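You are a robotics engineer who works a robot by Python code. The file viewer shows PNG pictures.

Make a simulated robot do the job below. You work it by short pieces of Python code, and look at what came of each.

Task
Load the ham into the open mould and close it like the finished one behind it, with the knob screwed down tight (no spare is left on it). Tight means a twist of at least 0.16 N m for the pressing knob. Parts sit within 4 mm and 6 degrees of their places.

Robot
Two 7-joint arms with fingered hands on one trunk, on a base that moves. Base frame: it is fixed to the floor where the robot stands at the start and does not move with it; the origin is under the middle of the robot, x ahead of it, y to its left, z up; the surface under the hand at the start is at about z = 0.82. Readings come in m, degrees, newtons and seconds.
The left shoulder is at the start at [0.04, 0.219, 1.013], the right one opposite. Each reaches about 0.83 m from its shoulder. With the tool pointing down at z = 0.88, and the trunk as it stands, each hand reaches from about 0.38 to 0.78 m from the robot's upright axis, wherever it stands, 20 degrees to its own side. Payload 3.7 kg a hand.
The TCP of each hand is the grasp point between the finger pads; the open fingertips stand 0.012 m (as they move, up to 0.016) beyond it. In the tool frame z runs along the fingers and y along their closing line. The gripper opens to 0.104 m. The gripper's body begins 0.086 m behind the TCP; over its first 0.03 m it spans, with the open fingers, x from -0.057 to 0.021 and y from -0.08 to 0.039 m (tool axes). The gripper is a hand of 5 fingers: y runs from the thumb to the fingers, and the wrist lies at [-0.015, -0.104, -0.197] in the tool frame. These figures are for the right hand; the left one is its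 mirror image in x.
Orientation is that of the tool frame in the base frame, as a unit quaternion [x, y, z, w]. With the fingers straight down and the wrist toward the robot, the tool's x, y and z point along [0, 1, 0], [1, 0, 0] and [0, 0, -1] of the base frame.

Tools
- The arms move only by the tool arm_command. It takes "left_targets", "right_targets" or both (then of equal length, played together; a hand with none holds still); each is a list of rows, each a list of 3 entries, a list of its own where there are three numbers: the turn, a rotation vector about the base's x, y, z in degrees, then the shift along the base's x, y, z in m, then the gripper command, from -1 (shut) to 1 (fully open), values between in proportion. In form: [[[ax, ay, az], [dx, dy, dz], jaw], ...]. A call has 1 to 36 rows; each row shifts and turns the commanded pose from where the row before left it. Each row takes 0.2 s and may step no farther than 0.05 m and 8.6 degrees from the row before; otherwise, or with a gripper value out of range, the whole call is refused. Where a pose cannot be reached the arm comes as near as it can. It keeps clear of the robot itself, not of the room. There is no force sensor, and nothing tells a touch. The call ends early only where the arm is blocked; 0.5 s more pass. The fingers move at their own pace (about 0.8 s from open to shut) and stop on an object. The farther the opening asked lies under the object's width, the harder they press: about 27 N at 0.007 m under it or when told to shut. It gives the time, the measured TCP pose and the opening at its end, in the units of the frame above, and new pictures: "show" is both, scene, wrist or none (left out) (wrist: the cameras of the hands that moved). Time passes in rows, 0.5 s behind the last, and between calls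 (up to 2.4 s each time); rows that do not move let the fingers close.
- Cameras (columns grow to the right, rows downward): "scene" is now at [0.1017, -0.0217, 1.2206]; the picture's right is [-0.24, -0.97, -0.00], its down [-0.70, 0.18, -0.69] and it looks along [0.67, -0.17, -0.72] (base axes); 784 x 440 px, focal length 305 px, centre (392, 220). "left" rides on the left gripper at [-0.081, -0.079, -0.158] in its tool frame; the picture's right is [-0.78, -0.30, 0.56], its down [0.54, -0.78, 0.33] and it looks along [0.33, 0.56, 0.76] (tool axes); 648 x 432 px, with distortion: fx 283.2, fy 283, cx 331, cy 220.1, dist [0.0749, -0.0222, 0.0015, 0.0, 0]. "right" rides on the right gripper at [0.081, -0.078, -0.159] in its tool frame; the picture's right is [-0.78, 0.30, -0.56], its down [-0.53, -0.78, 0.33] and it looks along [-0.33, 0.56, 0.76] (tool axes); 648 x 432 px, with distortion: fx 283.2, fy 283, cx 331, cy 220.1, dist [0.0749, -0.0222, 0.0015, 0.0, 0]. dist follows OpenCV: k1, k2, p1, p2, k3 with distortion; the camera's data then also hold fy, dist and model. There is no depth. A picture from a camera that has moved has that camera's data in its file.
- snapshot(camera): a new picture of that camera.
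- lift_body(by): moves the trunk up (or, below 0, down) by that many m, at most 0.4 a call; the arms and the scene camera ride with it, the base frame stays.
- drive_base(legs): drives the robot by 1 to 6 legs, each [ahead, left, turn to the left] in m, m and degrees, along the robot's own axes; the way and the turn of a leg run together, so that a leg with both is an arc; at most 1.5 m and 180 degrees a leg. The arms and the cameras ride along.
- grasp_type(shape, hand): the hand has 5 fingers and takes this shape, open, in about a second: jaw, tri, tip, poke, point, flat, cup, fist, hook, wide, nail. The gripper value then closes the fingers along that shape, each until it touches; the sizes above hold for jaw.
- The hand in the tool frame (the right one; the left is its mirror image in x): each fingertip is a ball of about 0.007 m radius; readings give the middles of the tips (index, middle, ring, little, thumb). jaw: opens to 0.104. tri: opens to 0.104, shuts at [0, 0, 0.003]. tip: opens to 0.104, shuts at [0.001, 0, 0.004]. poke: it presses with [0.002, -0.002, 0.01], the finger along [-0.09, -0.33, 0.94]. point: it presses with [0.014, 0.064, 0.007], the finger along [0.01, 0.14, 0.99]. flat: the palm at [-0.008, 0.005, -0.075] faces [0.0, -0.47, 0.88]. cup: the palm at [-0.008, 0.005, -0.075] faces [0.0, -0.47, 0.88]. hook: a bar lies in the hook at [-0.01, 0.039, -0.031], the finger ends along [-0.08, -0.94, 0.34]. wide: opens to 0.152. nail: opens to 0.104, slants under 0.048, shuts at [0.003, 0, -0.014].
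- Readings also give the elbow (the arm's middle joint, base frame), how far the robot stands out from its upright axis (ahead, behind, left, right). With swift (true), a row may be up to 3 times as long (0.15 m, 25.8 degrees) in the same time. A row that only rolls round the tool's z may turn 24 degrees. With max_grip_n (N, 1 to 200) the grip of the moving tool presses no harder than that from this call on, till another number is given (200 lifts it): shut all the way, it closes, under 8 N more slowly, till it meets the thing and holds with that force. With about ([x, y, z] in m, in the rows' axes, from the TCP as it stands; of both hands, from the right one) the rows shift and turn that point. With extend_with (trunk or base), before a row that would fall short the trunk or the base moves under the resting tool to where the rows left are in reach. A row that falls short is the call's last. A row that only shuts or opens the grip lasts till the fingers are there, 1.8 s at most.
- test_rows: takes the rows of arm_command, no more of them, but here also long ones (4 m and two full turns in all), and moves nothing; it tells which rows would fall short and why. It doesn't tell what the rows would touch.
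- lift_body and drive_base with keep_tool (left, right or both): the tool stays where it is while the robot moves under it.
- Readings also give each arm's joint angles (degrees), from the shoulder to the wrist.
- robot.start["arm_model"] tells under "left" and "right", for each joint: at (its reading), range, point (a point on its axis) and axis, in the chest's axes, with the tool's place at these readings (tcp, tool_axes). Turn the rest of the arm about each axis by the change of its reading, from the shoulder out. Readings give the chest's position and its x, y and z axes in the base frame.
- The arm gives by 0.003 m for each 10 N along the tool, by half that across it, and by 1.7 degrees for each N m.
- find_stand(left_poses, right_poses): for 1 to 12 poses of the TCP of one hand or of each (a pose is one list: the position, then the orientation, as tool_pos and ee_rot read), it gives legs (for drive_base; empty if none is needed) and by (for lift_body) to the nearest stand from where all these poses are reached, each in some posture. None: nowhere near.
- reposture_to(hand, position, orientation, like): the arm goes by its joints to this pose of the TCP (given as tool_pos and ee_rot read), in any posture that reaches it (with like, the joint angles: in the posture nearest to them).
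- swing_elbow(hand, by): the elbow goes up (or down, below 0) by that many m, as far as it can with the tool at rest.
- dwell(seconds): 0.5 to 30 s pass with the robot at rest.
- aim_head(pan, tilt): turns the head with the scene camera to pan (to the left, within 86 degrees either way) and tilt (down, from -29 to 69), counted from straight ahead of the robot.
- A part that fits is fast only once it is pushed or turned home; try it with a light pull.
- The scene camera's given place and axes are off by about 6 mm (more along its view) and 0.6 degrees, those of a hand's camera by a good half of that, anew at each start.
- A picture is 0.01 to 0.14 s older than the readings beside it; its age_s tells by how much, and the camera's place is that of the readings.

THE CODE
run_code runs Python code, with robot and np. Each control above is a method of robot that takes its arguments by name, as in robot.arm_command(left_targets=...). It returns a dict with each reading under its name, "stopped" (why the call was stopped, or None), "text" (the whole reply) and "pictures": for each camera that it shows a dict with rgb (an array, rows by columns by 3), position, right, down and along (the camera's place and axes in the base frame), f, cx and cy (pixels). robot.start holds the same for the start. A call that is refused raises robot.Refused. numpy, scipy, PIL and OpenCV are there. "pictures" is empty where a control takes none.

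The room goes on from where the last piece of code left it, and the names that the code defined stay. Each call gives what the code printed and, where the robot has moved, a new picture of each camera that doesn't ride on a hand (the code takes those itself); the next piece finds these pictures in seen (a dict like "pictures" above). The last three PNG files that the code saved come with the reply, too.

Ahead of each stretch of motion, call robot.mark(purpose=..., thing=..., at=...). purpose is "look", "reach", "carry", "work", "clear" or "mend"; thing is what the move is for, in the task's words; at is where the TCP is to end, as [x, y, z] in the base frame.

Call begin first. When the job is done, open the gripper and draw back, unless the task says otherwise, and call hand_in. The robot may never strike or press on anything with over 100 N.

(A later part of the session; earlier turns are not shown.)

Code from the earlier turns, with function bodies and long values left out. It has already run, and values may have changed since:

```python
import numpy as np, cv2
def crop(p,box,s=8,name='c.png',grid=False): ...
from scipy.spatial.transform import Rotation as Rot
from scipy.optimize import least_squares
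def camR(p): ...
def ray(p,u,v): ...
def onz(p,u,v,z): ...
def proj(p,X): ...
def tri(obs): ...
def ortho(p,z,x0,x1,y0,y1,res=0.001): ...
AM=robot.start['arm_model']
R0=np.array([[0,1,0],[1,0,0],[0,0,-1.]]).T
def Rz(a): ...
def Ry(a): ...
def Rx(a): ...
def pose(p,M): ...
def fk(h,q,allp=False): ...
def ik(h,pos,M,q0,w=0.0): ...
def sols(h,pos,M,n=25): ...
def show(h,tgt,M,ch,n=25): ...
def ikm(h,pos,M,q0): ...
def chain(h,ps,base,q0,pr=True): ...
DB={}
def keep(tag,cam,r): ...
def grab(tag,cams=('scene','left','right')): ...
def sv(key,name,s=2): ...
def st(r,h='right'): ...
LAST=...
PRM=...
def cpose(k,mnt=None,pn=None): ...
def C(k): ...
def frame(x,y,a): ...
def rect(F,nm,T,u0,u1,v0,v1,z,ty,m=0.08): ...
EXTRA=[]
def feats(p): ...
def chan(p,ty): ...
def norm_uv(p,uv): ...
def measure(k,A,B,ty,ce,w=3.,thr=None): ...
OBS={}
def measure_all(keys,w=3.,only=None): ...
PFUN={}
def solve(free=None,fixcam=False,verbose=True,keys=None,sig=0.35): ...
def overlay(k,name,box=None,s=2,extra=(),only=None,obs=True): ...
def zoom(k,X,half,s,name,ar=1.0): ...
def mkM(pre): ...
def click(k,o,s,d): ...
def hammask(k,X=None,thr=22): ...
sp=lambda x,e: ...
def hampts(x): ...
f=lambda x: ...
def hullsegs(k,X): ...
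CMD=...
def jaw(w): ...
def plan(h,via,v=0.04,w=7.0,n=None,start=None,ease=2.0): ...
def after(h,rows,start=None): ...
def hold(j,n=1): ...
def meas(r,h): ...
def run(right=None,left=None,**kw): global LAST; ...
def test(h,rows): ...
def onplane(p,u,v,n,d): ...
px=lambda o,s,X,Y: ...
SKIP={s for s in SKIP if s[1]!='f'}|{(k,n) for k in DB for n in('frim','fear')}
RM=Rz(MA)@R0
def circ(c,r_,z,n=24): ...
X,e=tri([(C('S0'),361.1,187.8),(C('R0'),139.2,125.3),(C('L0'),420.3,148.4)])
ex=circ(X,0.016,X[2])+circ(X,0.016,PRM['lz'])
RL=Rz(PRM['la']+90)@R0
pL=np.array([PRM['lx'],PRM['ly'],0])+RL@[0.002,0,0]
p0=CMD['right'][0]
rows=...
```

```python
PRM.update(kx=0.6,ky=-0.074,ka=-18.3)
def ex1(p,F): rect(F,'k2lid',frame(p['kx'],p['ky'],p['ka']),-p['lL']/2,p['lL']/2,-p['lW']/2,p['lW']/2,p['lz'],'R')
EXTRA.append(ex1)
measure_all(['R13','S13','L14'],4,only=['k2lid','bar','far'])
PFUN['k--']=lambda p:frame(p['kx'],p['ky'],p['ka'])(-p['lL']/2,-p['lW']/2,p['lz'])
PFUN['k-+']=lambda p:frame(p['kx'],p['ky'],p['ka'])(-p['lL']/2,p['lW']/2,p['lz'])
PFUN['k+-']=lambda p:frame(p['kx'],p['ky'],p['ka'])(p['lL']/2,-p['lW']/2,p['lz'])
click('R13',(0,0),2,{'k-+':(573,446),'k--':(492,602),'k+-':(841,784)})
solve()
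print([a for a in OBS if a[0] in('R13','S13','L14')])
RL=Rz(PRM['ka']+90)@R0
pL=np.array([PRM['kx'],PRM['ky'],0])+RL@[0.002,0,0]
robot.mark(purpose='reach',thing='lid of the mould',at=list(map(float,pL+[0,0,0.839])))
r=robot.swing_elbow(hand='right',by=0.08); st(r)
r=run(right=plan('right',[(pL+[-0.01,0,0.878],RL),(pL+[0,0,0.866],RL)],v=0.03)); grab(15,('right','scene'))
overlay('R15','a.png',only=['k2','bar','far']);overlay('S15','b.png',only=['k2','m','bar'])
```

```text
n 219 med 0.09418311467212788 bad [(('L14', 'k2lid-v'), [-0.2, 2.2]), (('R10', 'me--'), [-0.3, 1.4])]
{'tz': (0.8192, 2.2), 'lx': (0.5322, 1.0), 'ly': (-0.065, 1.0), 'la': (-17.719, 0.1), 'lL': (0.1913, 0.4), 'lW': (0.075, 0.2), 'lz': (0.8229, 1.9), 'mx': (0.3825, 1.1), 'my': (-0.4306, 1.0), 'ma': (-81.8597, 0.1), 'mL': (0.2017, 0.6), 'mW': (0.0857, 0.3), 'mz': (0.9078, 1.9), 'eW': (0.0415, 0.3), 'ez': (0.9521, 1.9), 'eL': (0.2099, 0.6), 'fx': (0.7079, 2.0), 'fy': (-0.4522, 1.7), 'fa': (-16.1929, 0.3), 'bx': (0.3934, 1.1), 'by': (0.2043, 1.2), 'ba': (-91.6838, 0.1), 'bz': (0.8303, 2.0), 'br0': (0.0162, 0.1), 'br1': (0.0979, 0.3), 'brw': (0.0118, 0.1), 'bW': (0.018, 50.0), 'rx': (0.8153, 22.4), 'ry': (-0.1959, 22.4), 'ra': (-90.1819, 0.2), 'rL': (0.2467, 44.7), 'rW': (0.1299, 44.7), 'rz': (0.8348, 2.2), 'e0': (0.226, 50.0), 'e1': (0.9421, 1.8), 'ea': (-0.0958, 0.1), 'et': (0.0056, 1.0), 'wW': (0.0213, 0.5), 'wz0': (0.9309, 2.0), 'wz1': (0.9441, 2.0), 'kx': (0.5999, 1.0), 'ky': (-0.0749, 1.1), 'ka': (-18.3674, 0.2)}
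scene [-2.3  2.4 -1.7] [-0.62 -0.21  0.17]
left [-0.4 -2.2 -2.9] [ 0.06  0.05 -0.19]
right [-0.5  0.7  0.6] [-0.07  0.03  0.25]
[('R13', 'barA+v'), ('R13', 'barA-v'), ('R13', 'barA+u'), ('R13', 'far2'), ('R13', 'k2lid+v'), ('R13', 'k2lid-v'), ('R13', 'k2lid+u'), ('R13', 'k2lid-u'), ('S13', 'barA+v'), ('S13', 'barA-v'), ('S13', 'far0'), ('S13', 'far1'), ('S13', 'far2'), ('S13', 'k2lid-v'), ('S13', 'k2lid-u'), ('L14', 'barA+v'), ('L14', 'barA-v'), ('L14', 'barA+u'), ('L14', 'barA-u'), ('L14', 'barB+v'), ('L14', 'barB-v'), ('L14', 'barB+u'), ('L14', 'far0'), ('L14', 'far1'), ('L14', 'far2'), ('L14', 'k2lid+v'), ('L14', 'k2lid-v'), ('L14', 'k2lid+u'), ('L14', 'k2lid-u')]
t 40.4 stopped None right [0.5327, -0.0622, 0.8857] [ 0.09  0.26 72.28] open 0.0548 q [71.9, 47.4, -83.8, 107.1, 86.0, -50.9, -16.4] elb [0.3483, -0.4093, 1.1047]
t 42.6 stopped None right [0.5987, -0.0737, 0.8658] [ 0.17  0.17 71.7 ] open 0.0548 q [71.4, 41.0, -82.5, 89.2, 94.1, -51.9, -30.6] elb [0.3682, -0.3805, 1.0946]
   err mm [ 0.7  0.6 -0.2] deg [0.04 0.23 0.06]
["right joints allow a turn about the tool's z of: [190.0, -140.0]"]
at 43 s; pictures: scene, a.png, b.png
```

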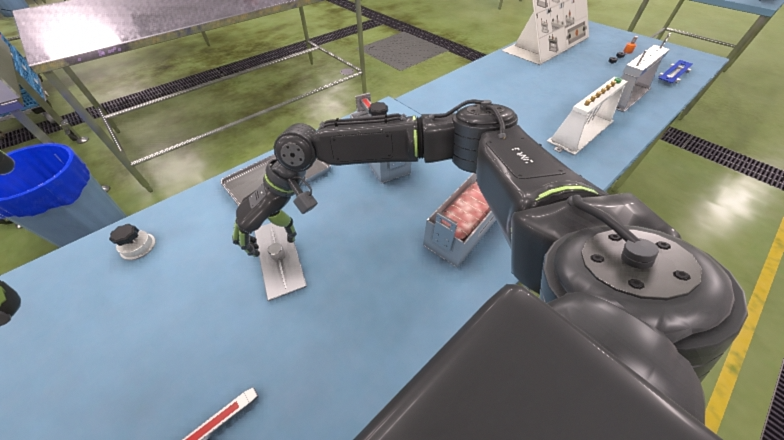

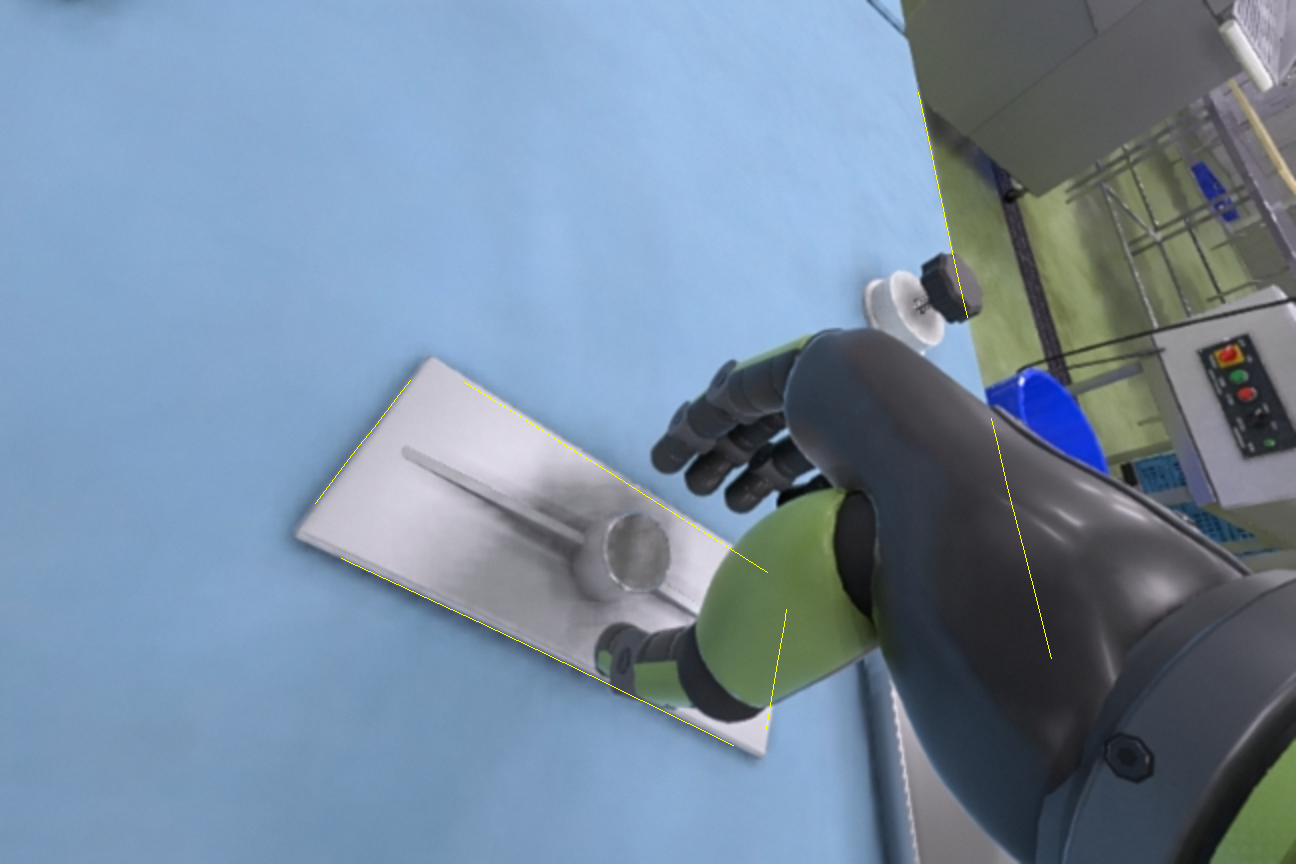

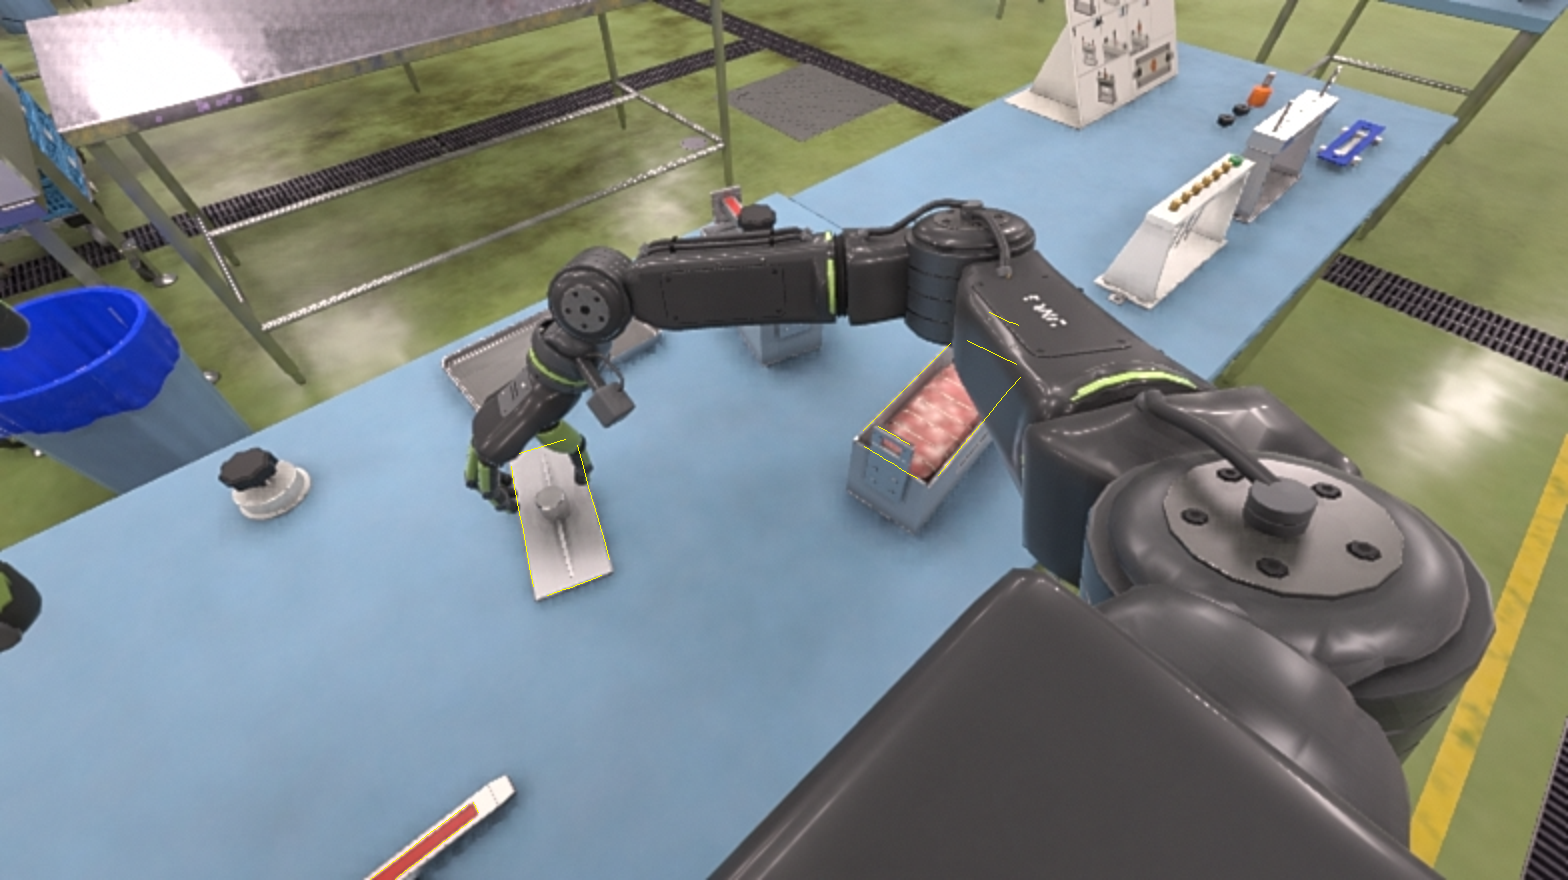

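```python
def grab(tag,cams=('scene','left','right')):
    for c in cams:
        p=keep(tag,c,robot.snapshot(camera=c)); p['rd']={k:v for k,v in LAST.items() if k not in('pictures','text')}; p['cmd']=dict(CMD)
for k in ('R15',): DB[k]['rd']={a:v for a,v in LAST.items() if a not in('pictures','text')}; DB[k]['cmd']=dict(CMD)
r=run(right=plan('right',[(pL+[0,0,0.8395],RL)],v=0.015))
r=run(right=hold(-1,2)); print(r['right_fingertips']); grab(16,('right',))
robot.mark(purpose='carry',thing='lid of the mould',at=[0.383,-0.429,0.916])
r=run(right=plan('right',[(pL+[-0.003,-0.003,0.87],RL)],v=0.014)); print(r['right_fingertips']); grab(17,('right','scene'))
overlay('R16','a.png',only=['k2']);sv('R17','b.png')
```

```text
t 43.7 stopped None right [0.5988, -0.0745, 0.8408] [ 0.17  0.17 71.7 ] open 0.0548 q [68.7, 40.1, -82.8, 87.4, 93.2, -49.8, -32.4] elb [0.3674, -0.3761, 1.0839]
   err mm [ 0.8 -0.2  1.3] deg [0.04 0.23 0.06]
["right joints allow a turn about the tool's z of: [190.0, -130.0]"]
t 45.6 stopped None right [0.5985, -0.0747, 0.8405] [ 0.17  0.17 71.81] open 0.021 q [68.6, 40.2, -82.8, 87.4, 93.2, -49.8, -32.4] elb [0.3674, -0.3761, 1.0839]
   err mm [ 0.5 -0.4  1. ] deg [0.04 0.23 0.18]
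["right joints allow a turn about the tool's z of: [190.0, -130.0]"]
[[0.0059, 0.0177, 0.0042], [-0.0114, 0.0177, 0.0036], [-0.028, 0.0113, -0.0009], [-0.0425, 0.014, -0.0126], [-0.0009, -0.0187, 0.0021]]
t 46.9 stopped None right [0.595, -0.0777, 0.87] [ 0.17  0.17 71.7 ] open 0.0192 q [71.7, 42.0, -82.5, 90.5, 94.2, -52.0, -30.1] elb [0.367, -0.3844, 1.1009]
   err mm [-0.  -0.4  0. ] deg [0.04 0.23 0.06]
["right joints allow a turn about the tool's z of: [190.0, -140.0]"]
[[0.0059, 0.0177, 0.0042], [-0.012, 0.0182, 0.0035], [-0.0284, 0.0106, 0.0], [-0.0425, 0.014, -0.0126], [0.0013, -0.018, 0.0026]]
at 47 s; pictures: scene, a.png, b.png
```

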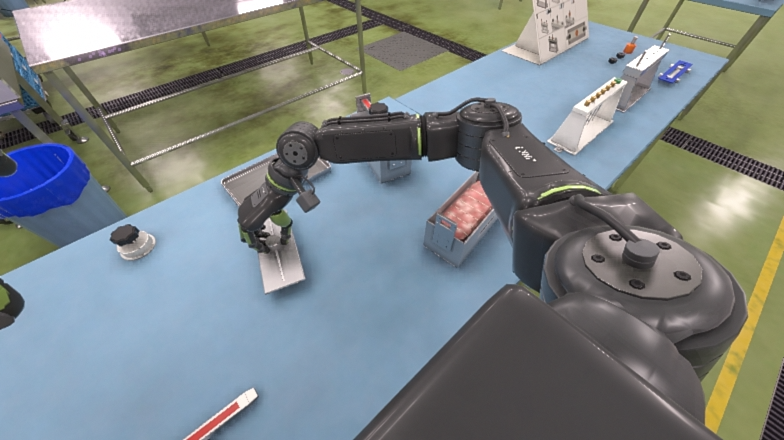

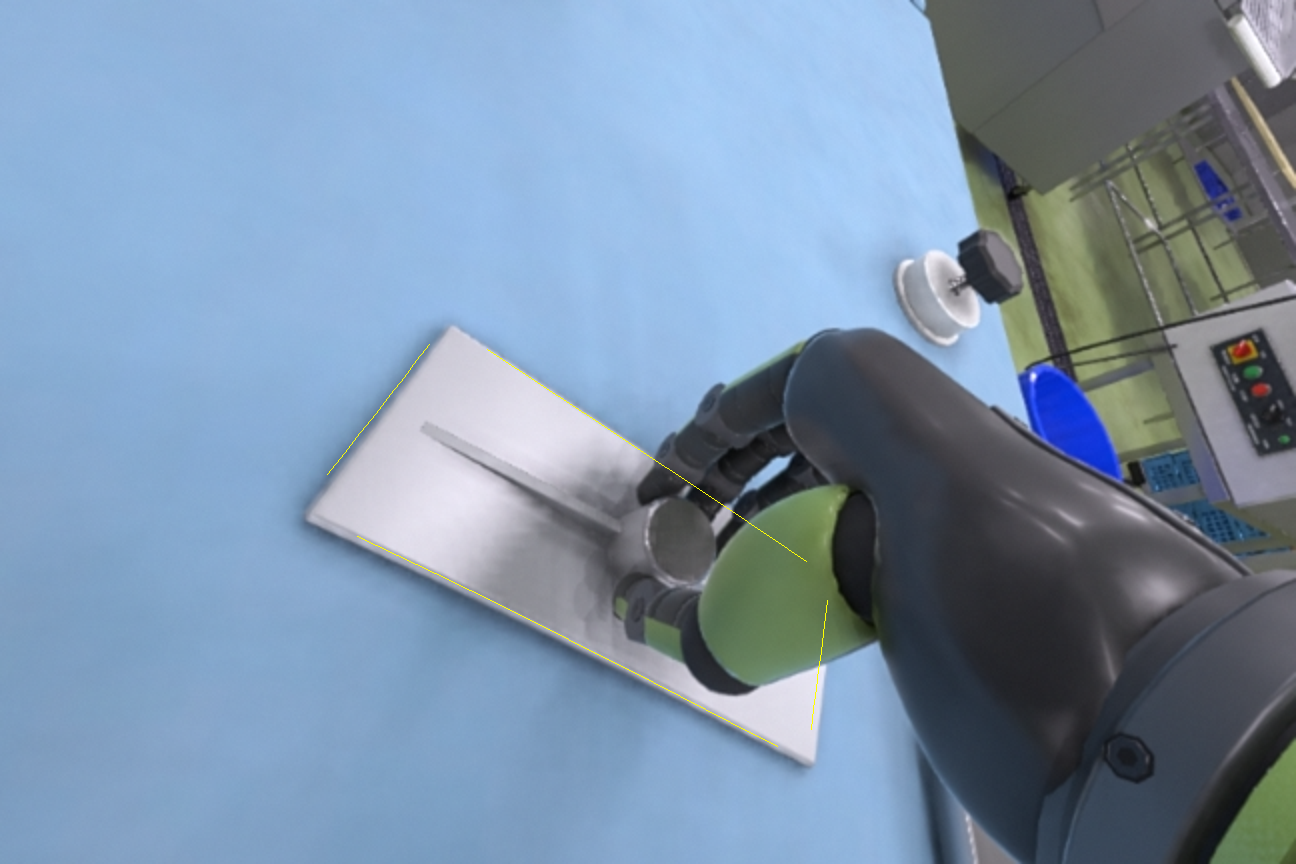

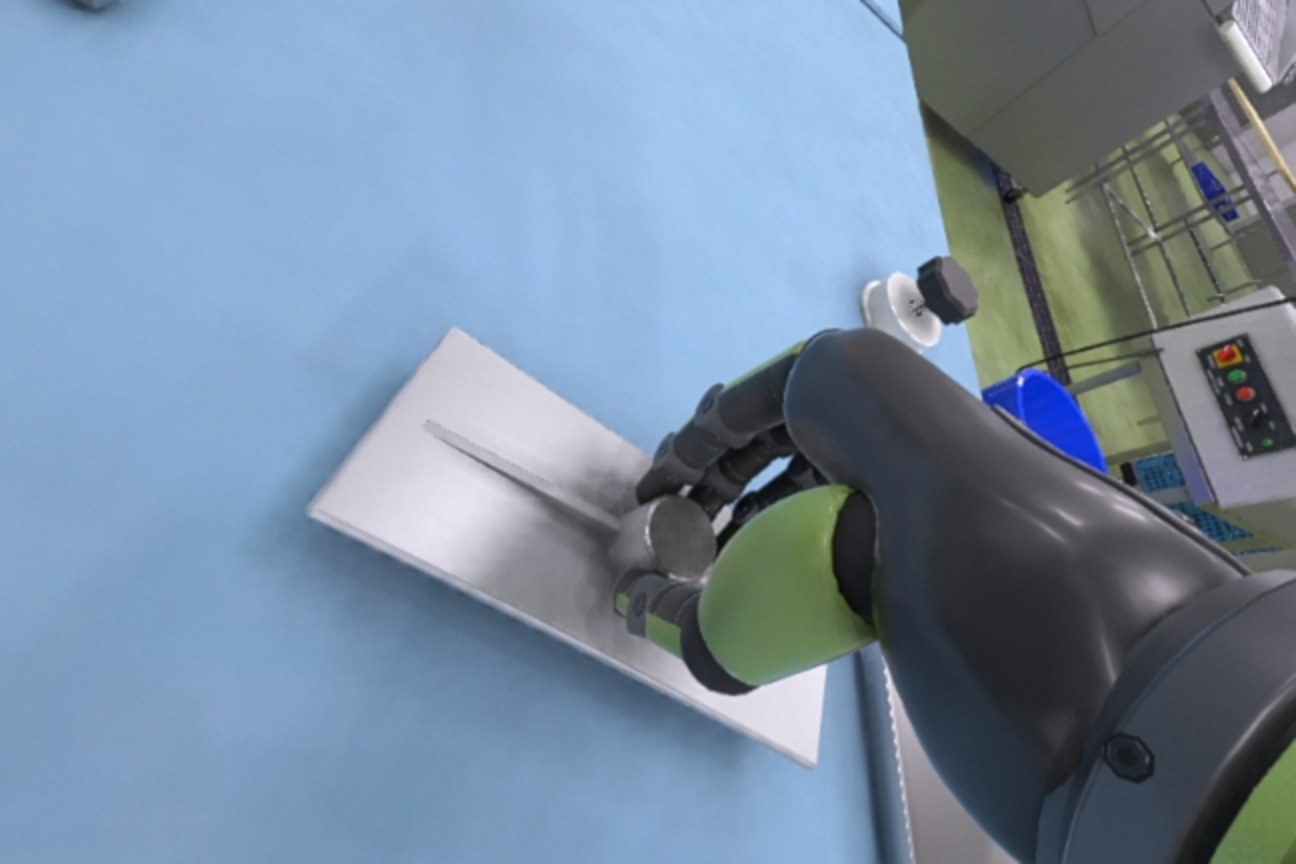

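```python
measure_all(['R15'],4,only=['k2lid','far']); solve(verbose=False)
def fitpose(keys,segs,pts,p0,M0,w=(6,3),prior=(0.01,10),verbose=True,skip=()):
    # segs: name->(A,B,type,centre) in the object's frame; pts: list of (key,Xobj,uv)
    p,M=np.array(p0,float),M0.copy()
    for ww in w:
        ob=[]
        for k in keys:
            for nm,(A,B,ty,ce) in segs.items():
                if (k,nm) in skip: continue
                m=measure(k,p+M@A,p+M@B,ty,p+M@ce,ww) if ww else None
                if m is not None: ob.append((k,nm,A,B,np.c_[norm_uv(DB[k],m),np.ones(2)]))
        cp={k:cpose(k) for k in set(keys)|{a[0] for a in pts}}
        def f(x):
            pp=p0+x[:3]*1e-3; MM=Rot.from_rotvec(x[3:],degrees=True).as_matrix()@M0; out=[]
            for k,nm,A,B,ON in ob:
                o,Rn=cp[k]; n=Rn.T@np.cross(pp+MM@A-o,pp+MM@B-o); out+=list(ON@n/np.linalg.norm(n[:2])*290/0.35)
            for k,X,uv in pts:
                o,Rn=cp[k]; c=(pp+MM@np.array(X)-o)@Rn; out+=list((c[:2]/c[2]-norm_uv(DB[k],uv)[0])*290/0.6)
            return np.r_[out,x[:3]*1e-3/prior[0],x[3:]/prior[1]]
        r=least_squares(f,np.r_[(p-p0)*1e3,Rot.from_matrix(M@M0.T).as_rotvec(degrees=True)],loss='soft_l1',f_scale=2)
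        p=p0+r.x[:3]*1e-3; M=Rot.from_rotvec(r.x[3:],degrees=True).as_matrix()@M0
    if verbose: print([(a[0],a[1]) for a in ob],'res',np.round(r.fun[:-6],1),'shift',np.round(r.x,2),'sd',np.round(np.sqrt(np.diag(np.linalg.inv(r.jac.T@r.jac))),2))
    return p,M
T0=frame(0,0,0); LS={}; rect(LS,'lid',T0,-PRM['lL']/2,PRM['lL']/2,-PRM['lW']/2,PRM['lW']/2,0,'R')
overlay('R17','a.png',(140,150,430,400),5,only=[])
```

```text
at 47 s; pictures: a.png
```

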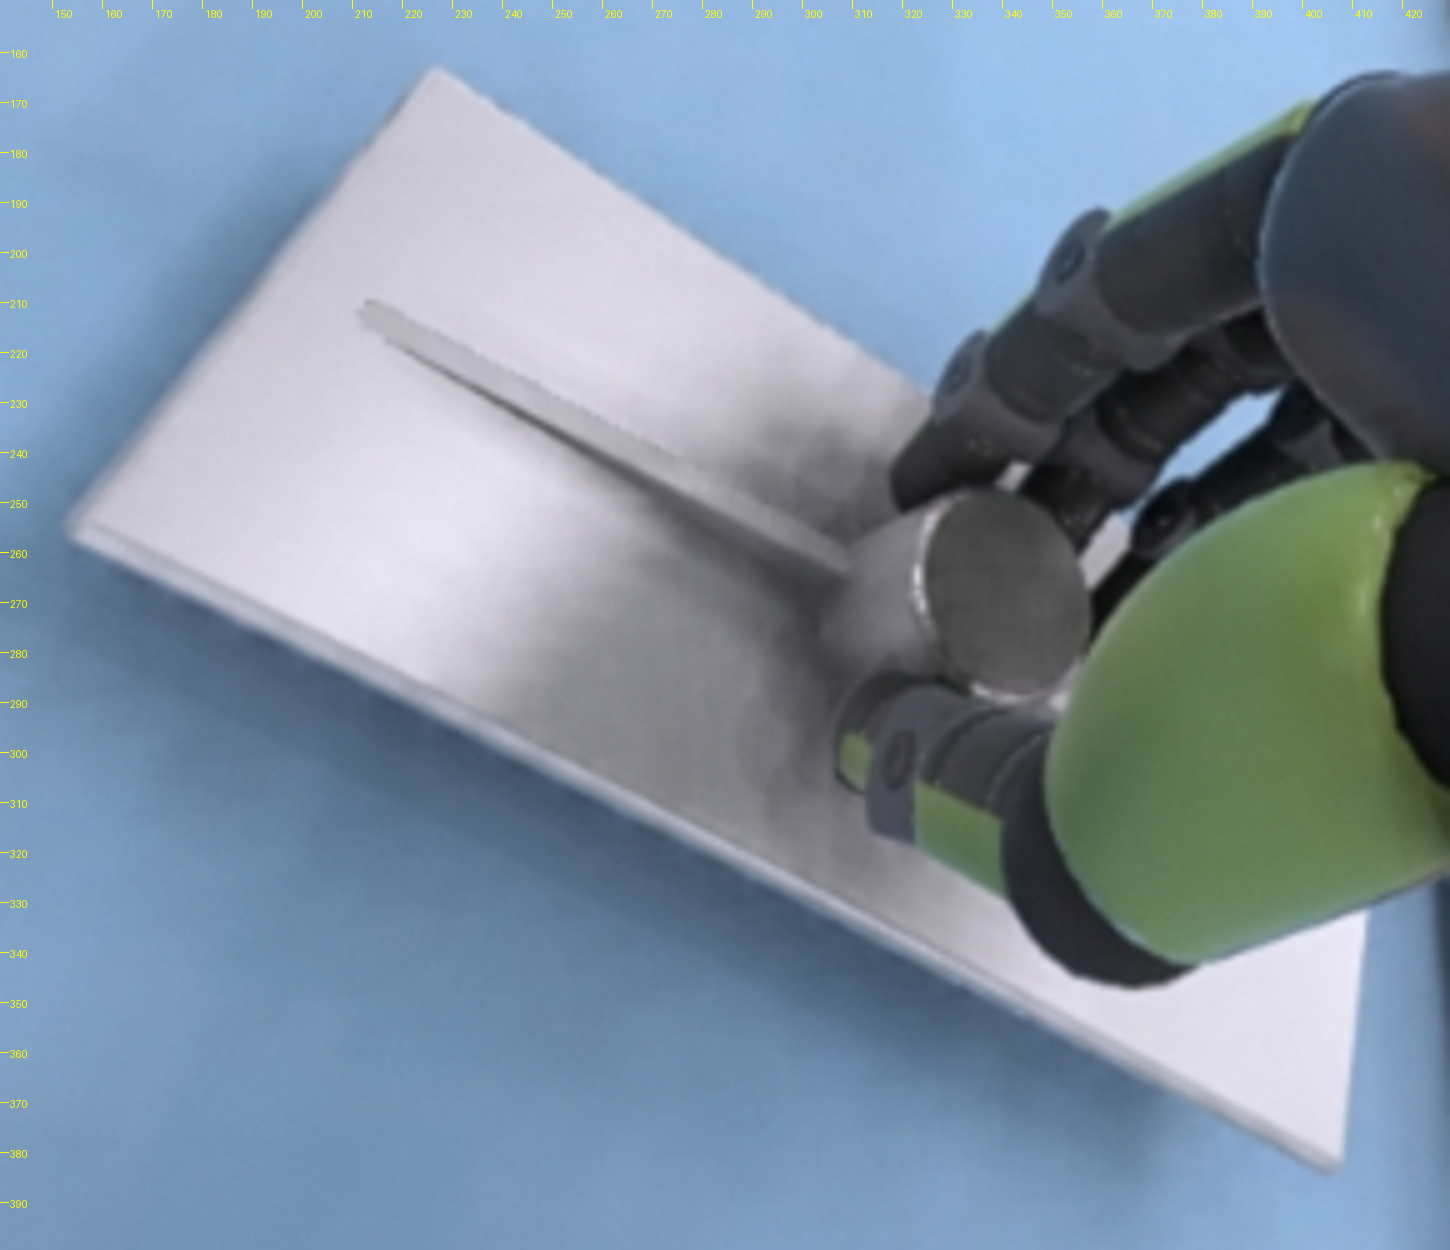

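```python
a,b=PRM['lL']/2,PRM['lW']/2
q=lambda X,Y:px((140,150),5,X,Y)
pts=[('R17',[-a,b,0],q(436,66)),('R17',[-a,-b,0],q(75,519)),('R17',[a,-b,0],q(1344,1160)),('R17',[0,0,0.0255],q(1006,593))]
pc,Mc,_=CMD['right']
measure_all(['S17'],3,only=['bar','far','mrim+v','mear-']); 
solve(free=[],fixcam=True,keys=['S17'],verbose=False)
for keys in ([],['S17']):
    p,M=fitpose(keys,LS,pts,pc+Mc@[-0.002,0,0.017],Rz(PRM['ka']),w=(4,3))
    print('in tool',Mc.T@(p-pc),'rot (lid axes)',Rot.from_matrix(Rz(PRM['ka']).T@M).as_rotvec(degrees=True))
LIDp,LIDM=Mc.T@(p-pc),Mc.T@M
def objsegs(S_,p,M): return [(p+M@A,p+M@B) for A,B,_,_ in S_.values()]
overlay('S17','a.png',(220,190,340,310),8,objsegs(LS,p,M),only=[])
overlay('R17','b.png',(140,150,430,400),4,objsegs(LS,p,M),only=[])
```

```text
[] res [ 0.  -0.6  0.5  1.2 -0.4  0.9 -0.2 -2. ] shift [ 0.43  0.28  0.45 -0.83 -0.75 -0.5 ] sd [0.24 0.34 0.51 0.99 0.93 0.2 ]
in tool [-0.0023  0.0004  0.0165] rot (lid axes) [-0.5522 -0.9737 -0.5   ]
[('S17', 'lid+v'), ('S17', 'lid-v'), ('S17', 'lid+u'), ('S17', 'lid-u')] res [-0.3  0.5  1.6  1.9 -2.7 -1.6 -1.1 -0.1 -1.  -0.1  0.2  0.7 -5.6  1.3
 -0.1 -1. ] shift [ 0.22 -0.33 -0.8  -2.33  1.87 -0.33] sd [0.23 0.25 0.58 0.68 0.61 0.18]
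in tool [-0.0023 -0.0002  0.0178] rot (lid axes) [-2.8015  1.0469 -0.3329]
at 47 s; pictures: a.png, b.png
```

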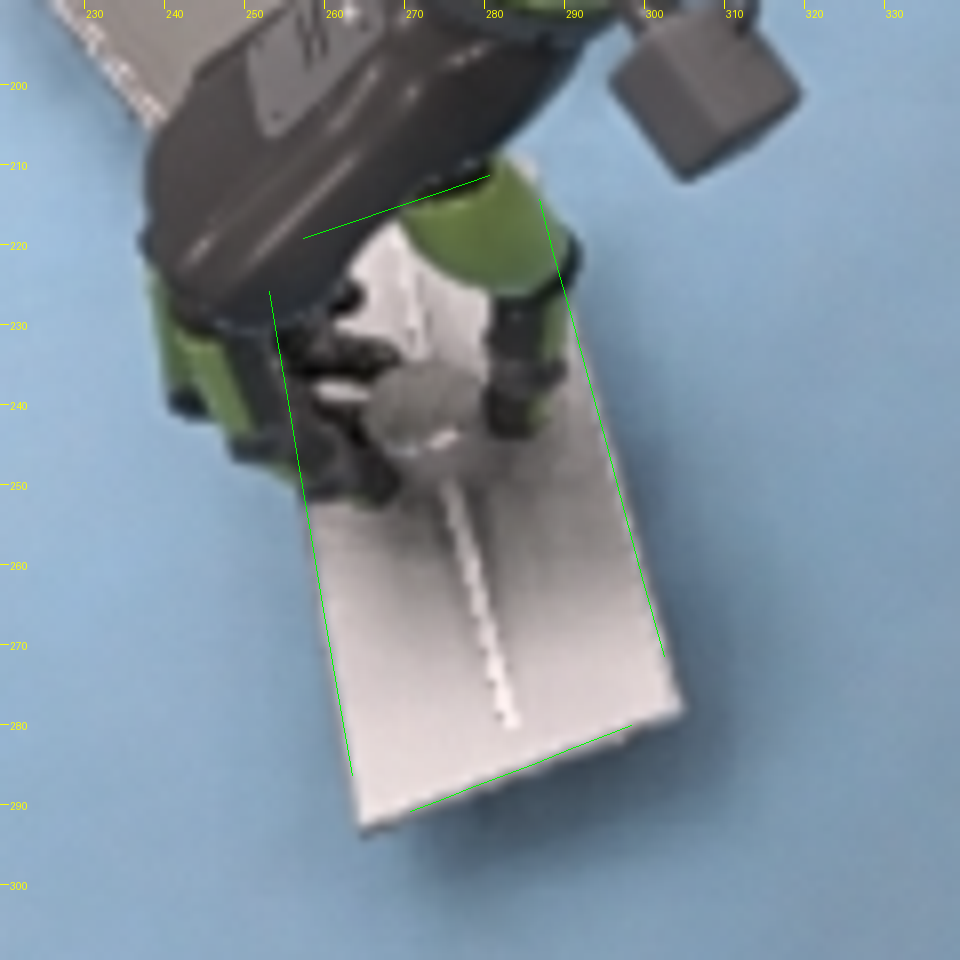

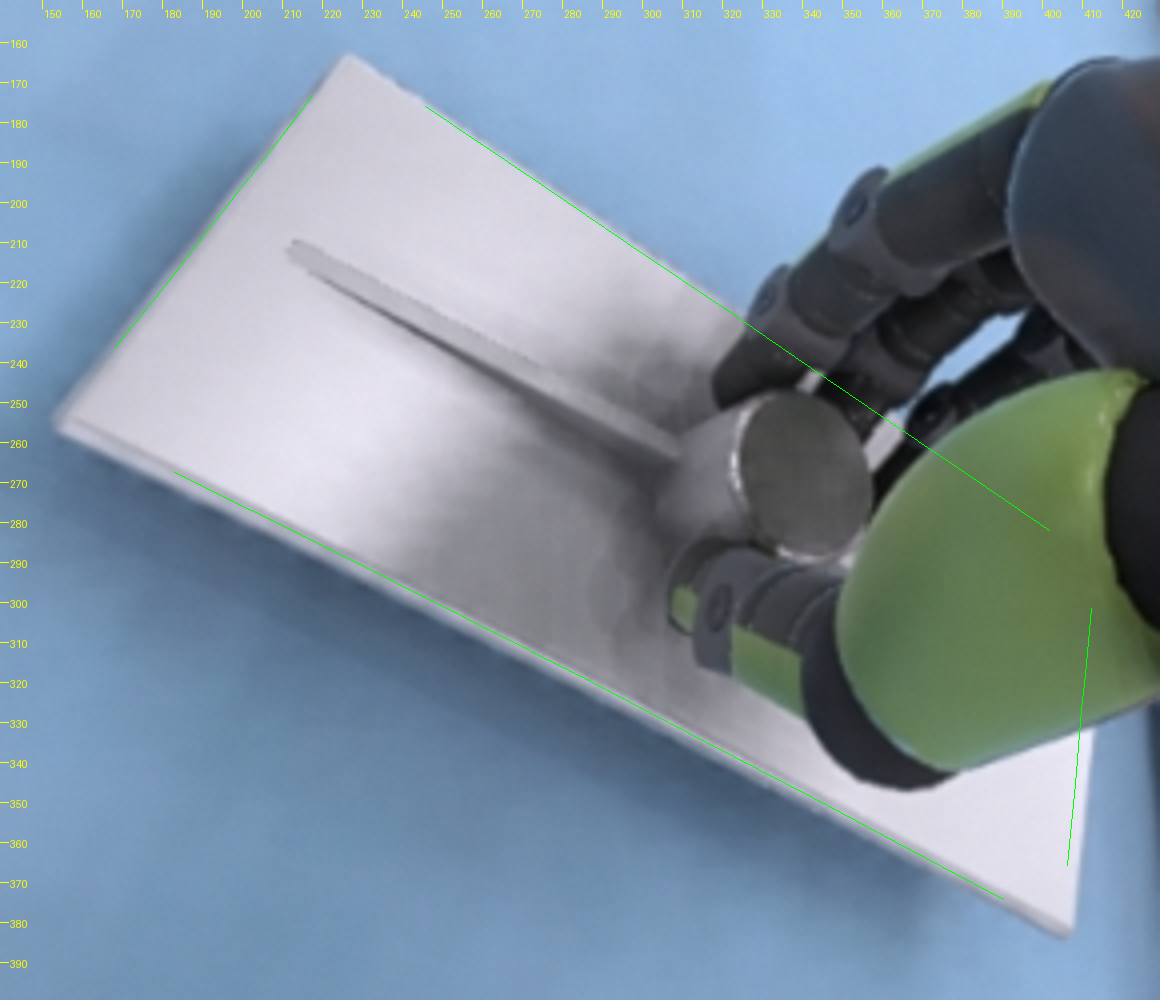

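```python
RM=Rz(PRM['ma']+90+0.4)@R0
pM=np.array([PRM['mx'],PRM['my'],0])+RM@[0.0023,0,0]
rows=plan('right',[([0.57,-0.12,0.96],Rz(62)@R0),([0.48,-0.27,1.012],Rz(35)@R0),(pM+[0.015,0.025,1.005],Rz(12)@R0),(pM+[0,0,0.982],RM)],v=0.038,ease=3)
test('right',rows)
r=run(right=rows); print(r['right_fingertips']); grab(18,('right','scene'))
pc,Mc,_=CMD['right']
ex=objsegs(LS,pc+Mc@[-0.0023,0.0004,0.0165],Rz(-0.5)@Mc@R0.T@Rz(-90))
overlay('R18','a.png',(80,110,480,430),3,ex,only=['m']);overlay('S18','b.png',(410,110,540,280),6,ex,only=['m'])
```

```text
16 rows: every row is in reach
right fingertips at the last pose, as now bent (base frame): [[0.399, -0.419, 0.978], [0.402, -0.437, 0.978], [0.397, -0.454, 0.982], [0.402, -0.467, 0.994], [0.364, -0.43, 0.98]]
t 51.2 stopped None right [0.3825, -0.4276, 0.9805] [0.24 0.08 8.76] open 0.0191 q [83.7, 120.0, -84.8, 127.1, 93.5, -50.9, -1.7] elb [-0.0097, -0.4744, 1.1912]
   err mm [ 0.3  0.3 -1.5] deg [0.24 0.1  0.22]
["right joints allow a turn about the tool's z of: [100.0, -130.0]"]
[[0.0069, 0.0176, 0.0041], [-0.0112, 0.018, 0.0048], [-0.0284, 0.0106, 0.0], [-0.0425, 0.014, -0.0126], [-0.0001, -0.0183, 0.0025]]
at 51 s; pictures: scene, a.png, b.png
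```

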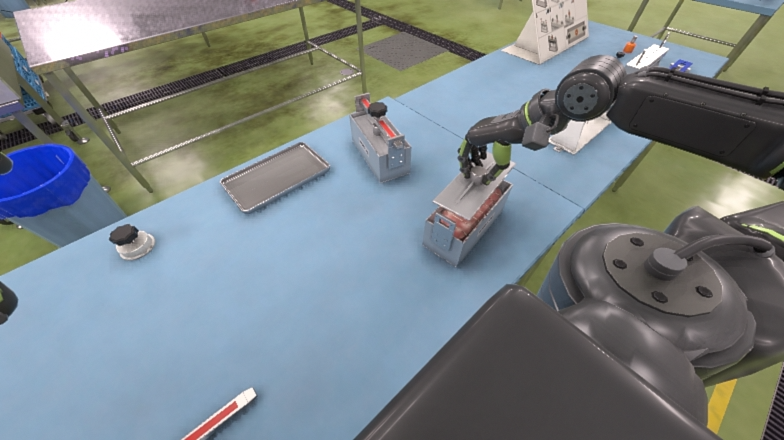

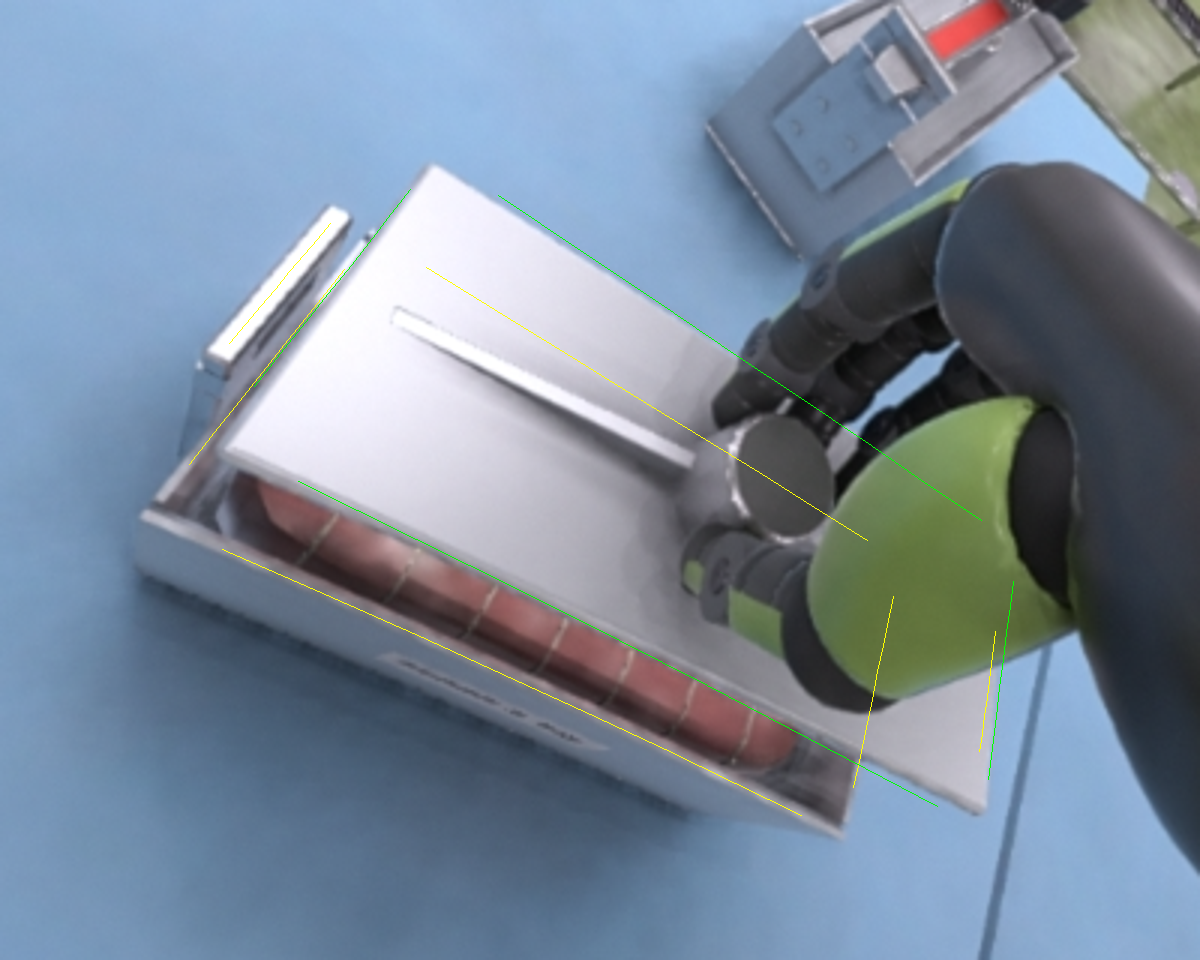

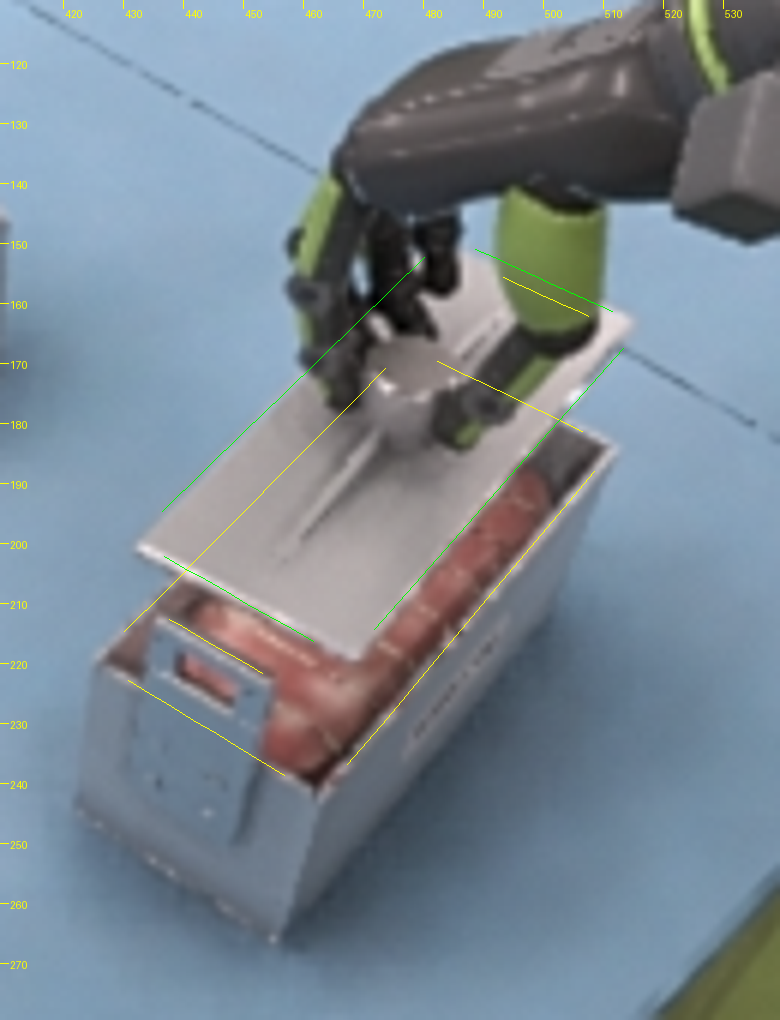

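```python
r=run(right=plan('right',[(pM+[0,0,0.9165],RM)],v=0.012)); grab(19,('right','scene'))
pc,Mc,_=CMD['right']
ex=objsegs(LS,pc+Mc@[-0.0023,0.0004,0.0165],Rz(-0.5)@Mc@R0.T@Rz(-90))
overlay('R19','a.png',(80,110,480,430),3,ex,only=['m']);overlay('S19','b.png',(410,110,540,280),6,ex,only=['m'])
```

```text
t 53.3 stopped None right [0.3827, -0.4284, 0.9163] [0.24 0.08 8.76] open 0.019 q [80.0, 118.2, -96.3, 126.1, 85.3, -38.0, -0.4] elb [0.0011, -0.4778, 1.1916]
   err mm [ 0.5 -0.5 -0.2] deg [0.24 0.1  0.22]
["right joints allow a turn about the tool's z of: [140.0, -190.0]"]
at 53 s; pictures: scene, a.png, b.png
```

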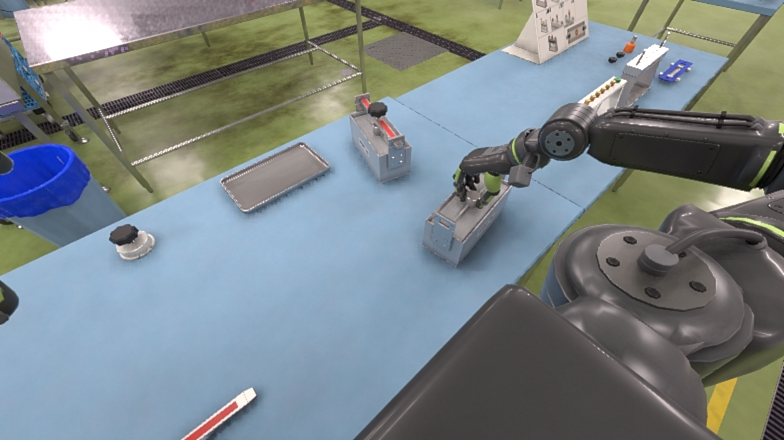

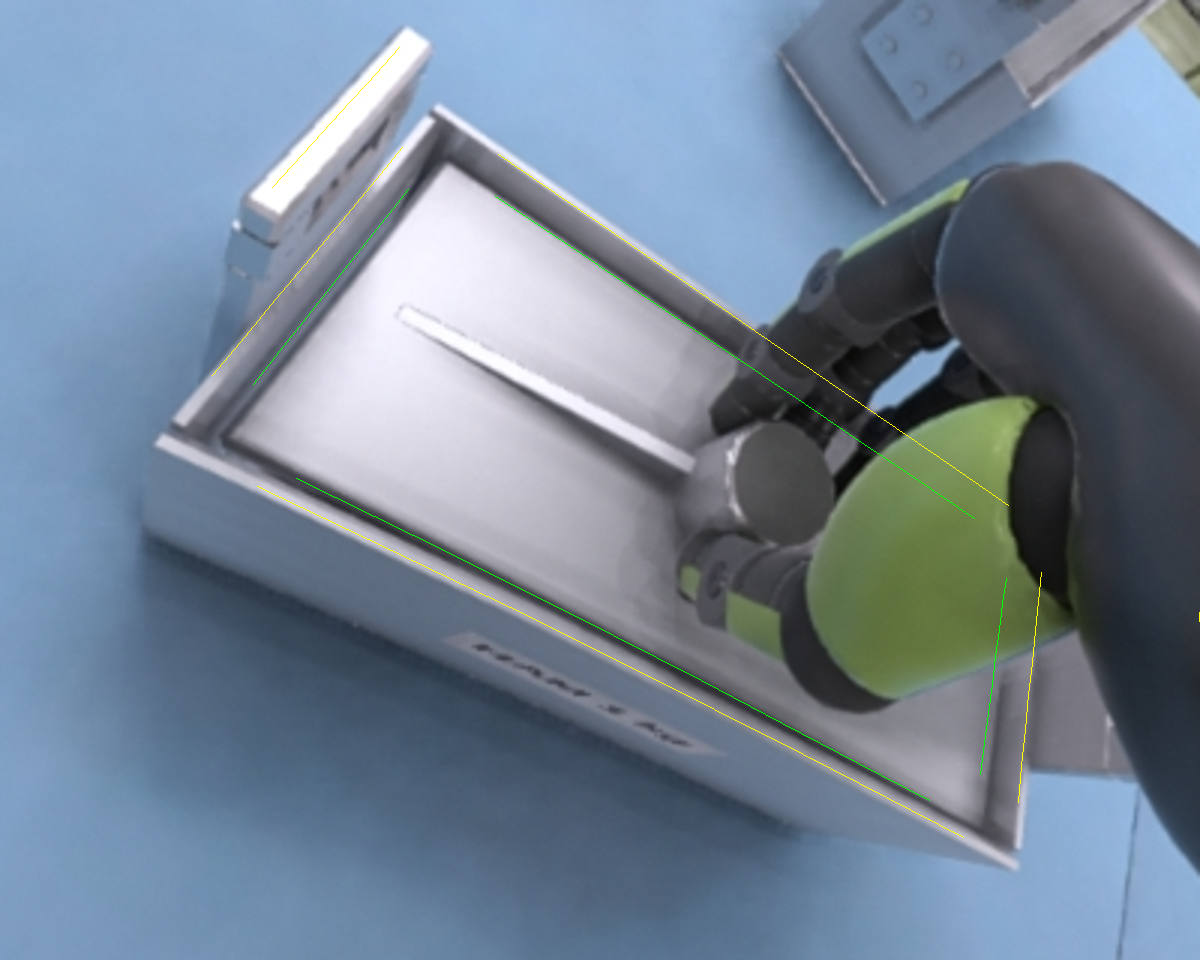

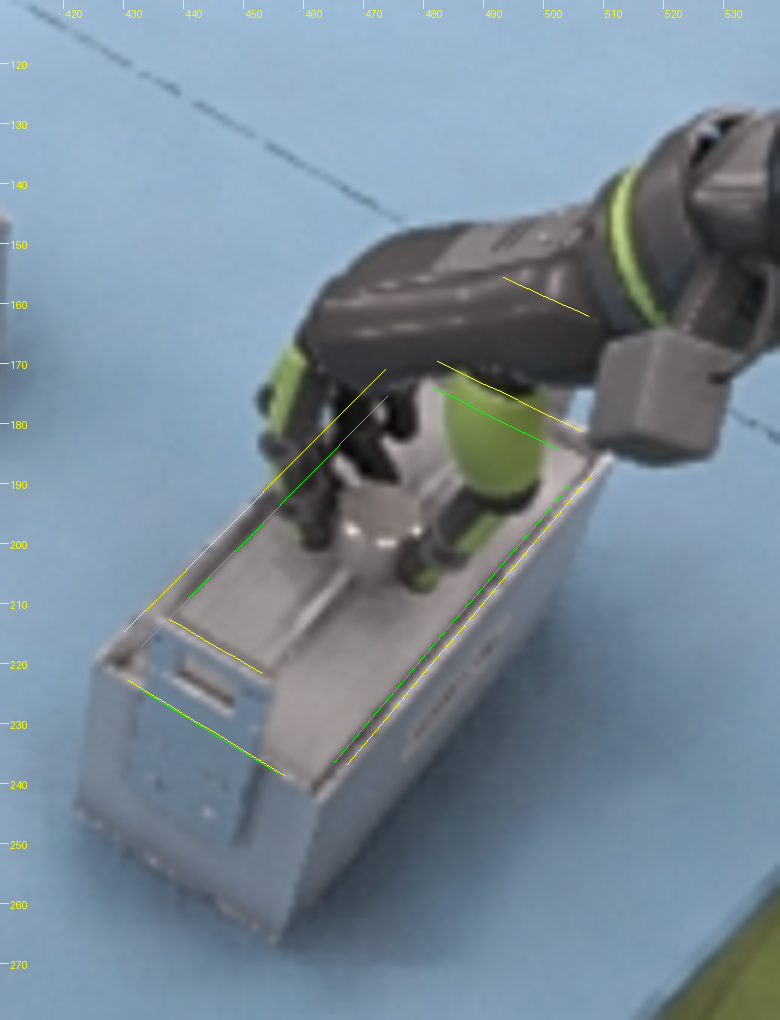

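```python
robot.mark(purpose='clear',thing='lid of the mould',at=[0.385,-0.42,0.98])
r=run(right=hold(jaw(0.042),1)); print(r['right_fingertips']); grab(20,('right','scene'))
overlay('R20','a.png',(80,110,480,430),3,ex,only=['m'])
overlay('R13','b.png',(110,0,210,100),10,only=[])
def sim(h,q,rows,start,ch=None,pr=True,every=2):
    ch=np.array(LAST['chest position']) if ch is None else ch; q=np.array(q,float); p,M,_=start; rng=np.array(AM[h]['range']); out=[]
    for i,rw in enumerate(rows):
        p=p+rw[1]; M=Rot.from_rotvec(rw[0],degrees=True).as_matrix()@M
        q,e=ik(h,p-ch,M,q); pts=fk(h,q,True)[2]; out.append((q,e))
        if pr and (i%every==0 or i==len(rows)-1): print(i,np.round(p,2),np.round(q).astype(int),round(e,1),'elb',np.round(pts[3]+ch,2),'wr',np.round(pts[5]+ch,2))
    return out
s0=(np.array([0.3837,-0.4273,0.922]),Rz(8.2)@R0,0)
rows=plan('right',[(s0[0]+[0.003,0.005,0.06],s0[1]),([0.44,-0.30,1.0],Rz(28)@R0),([0.526,-0.083,0.93],Rz(68)@R0),([0.531,-0.063,0.885],Rz(72.3)@R0)],v=0.04,start=s0)
o=sim('right',[47.1,119.8,-75.8,126.5,91.4,-21.7,1.5],rows,s0,every=20)
RB=Rz(PRM['ba']+90)@R0
rows=plan('right',[(CMD['right'][0]+[0.003,0.005,0.06],RM),([0.48,-0.27,1.0],Rz(15)@R0),([0.52,-0.03,0.97],Rz(15)@R0),([0.43,0.17,0.91],Rz(3)@R0),([0.393,0.204,0.87],RB),([0.393,0.204,0.831],RB)],v=0.04)
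o=sim('right',LAST['right_joint angles'],rows,CMD['right'])
test('right',rows)
```

```text
t 54.6 stopped None right [0.3825, -0.4284, 0.9165] [0.16 0.   8.6 ] open 0.0422 q [79.9, 118.2, -96.3, 126.1, 85.2, -37.9, -0.4] elb [-0.0013, -0.4768, 1.1927]
   err mm [ 0.3 -0.5  0. ] deg [0.16 0.01 0.06]
["right joints allow a turn about the tool's z of: [140.0, -190.0]"]
[[0.0056, 0.0281, 0.0036], [-0.011, 0.0278, 0.004], [-0.0281, 0.0288, -0.0002], [-0.0425, 0.0297, -0.0121], [-0.0004, -0.0287, 0.0031]]
0 [ 0.38 -0.43  0.93] [ 48 120 -74 127  93 -24   1] 0.0 elb [ 0.03 -0.48  1.27] wr [ 0.28 -0.46  1.13]
14 [ 0.53 -0.06  0.88] [ 54  43 -61 107  78 -65 -19] 0.0 elb [ 0.33 -0.39  1.04] wr [ 0.51 -0.17  1.08]
0 [ 0.38 -0.43  0.93] [ 80 118 -95 127  86 -40   0] 0.0 elb [-0.   -0.48  1.19] wr [ 0.28 -0.46  1.13]
2 [ 0.39 -0.42  0.98] [ 82 119 -84 128  91 -50   2] 0.0 elb [-0.   -0.48  1.19] wr [ 0.29 -0.45  1.18]
4 [ 0.43 -0.36  0.99] [ 82 106 -80 131  84 -55  16] 0.0 elb [ 0.06 -0.5   1.19] wr [ 0.33 -0.4   1.19]
6 [ 0.48 -0.28  1.  ] [ 84  88 -78 132  74 -62  33] 0.0 elb [ 0.16 -0.51  1.17] wr [ 0.38 -0.32  1.2 ]
8 [ 0.5 -0.2  1. ] [ 84  73 -79 134  65 -70  49] 0.0 elb [ 0.24 -0.49  1.17] wr [ 0.4  -0.25  1.19]
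10 [ 0.51 -0.13  0.99] [ 84  56 -81 132  58 -77  62] 0.0 elb [ 0.32 -0.44  1.16] wr [ 0.41 -0.17  1.18]
12 [ 0.52 -0.05  0.97] [ 83  40 -83 127  52 -83  72] 0.0 elb [ 0.38 -0.38  1.15] wr [ 0.42 -0.09  1.17]
14 [0.51 0.03 0.96] [ 82  25 -86 121  48 -89  81] 0.0 elb [ 0.42 -0.31  1.13] wr [ 0.41 -0.01  1.16]
16 [0.48 0.1  0.94] [ 80   9 -88 115  44 -98  93] 0.0 elb [ 0.44 -0.22  1.12] wr [0.38 0.07 1.14]
18 [0.44 0.16 0.92] [  76   -6  -92  108   41 -105  104] 0.0 elb [ 0.43 -0.14  1.1 ] wr [0.33 0.14 1.11]
20 [0.39 0.2  0.87] [  69  -17  -98   99   37 -108  113] 0.0 elb [ 0.41 -0.08  1.07] wr [0.29 0.19 1.07]
22 [0.39 0.2  0.83] [  66  -17 -103   96   34 -104  114] 0.0 elb [ 0.4  -0.08  1.05] wr [0.29 0.19 1.03]
23 rows: every row is in reach
right fingertips at the last pose, as now bent (base frame): [[0.421, 0.209, 0.827], [0.421, 0.192, 0.827], [0.421, 0.175, 0.831], [0.422, 0.161, 0.843], [0.364, 0.205, 0.828]]
at 55 s; pictures: scene, a.png, b.png
```

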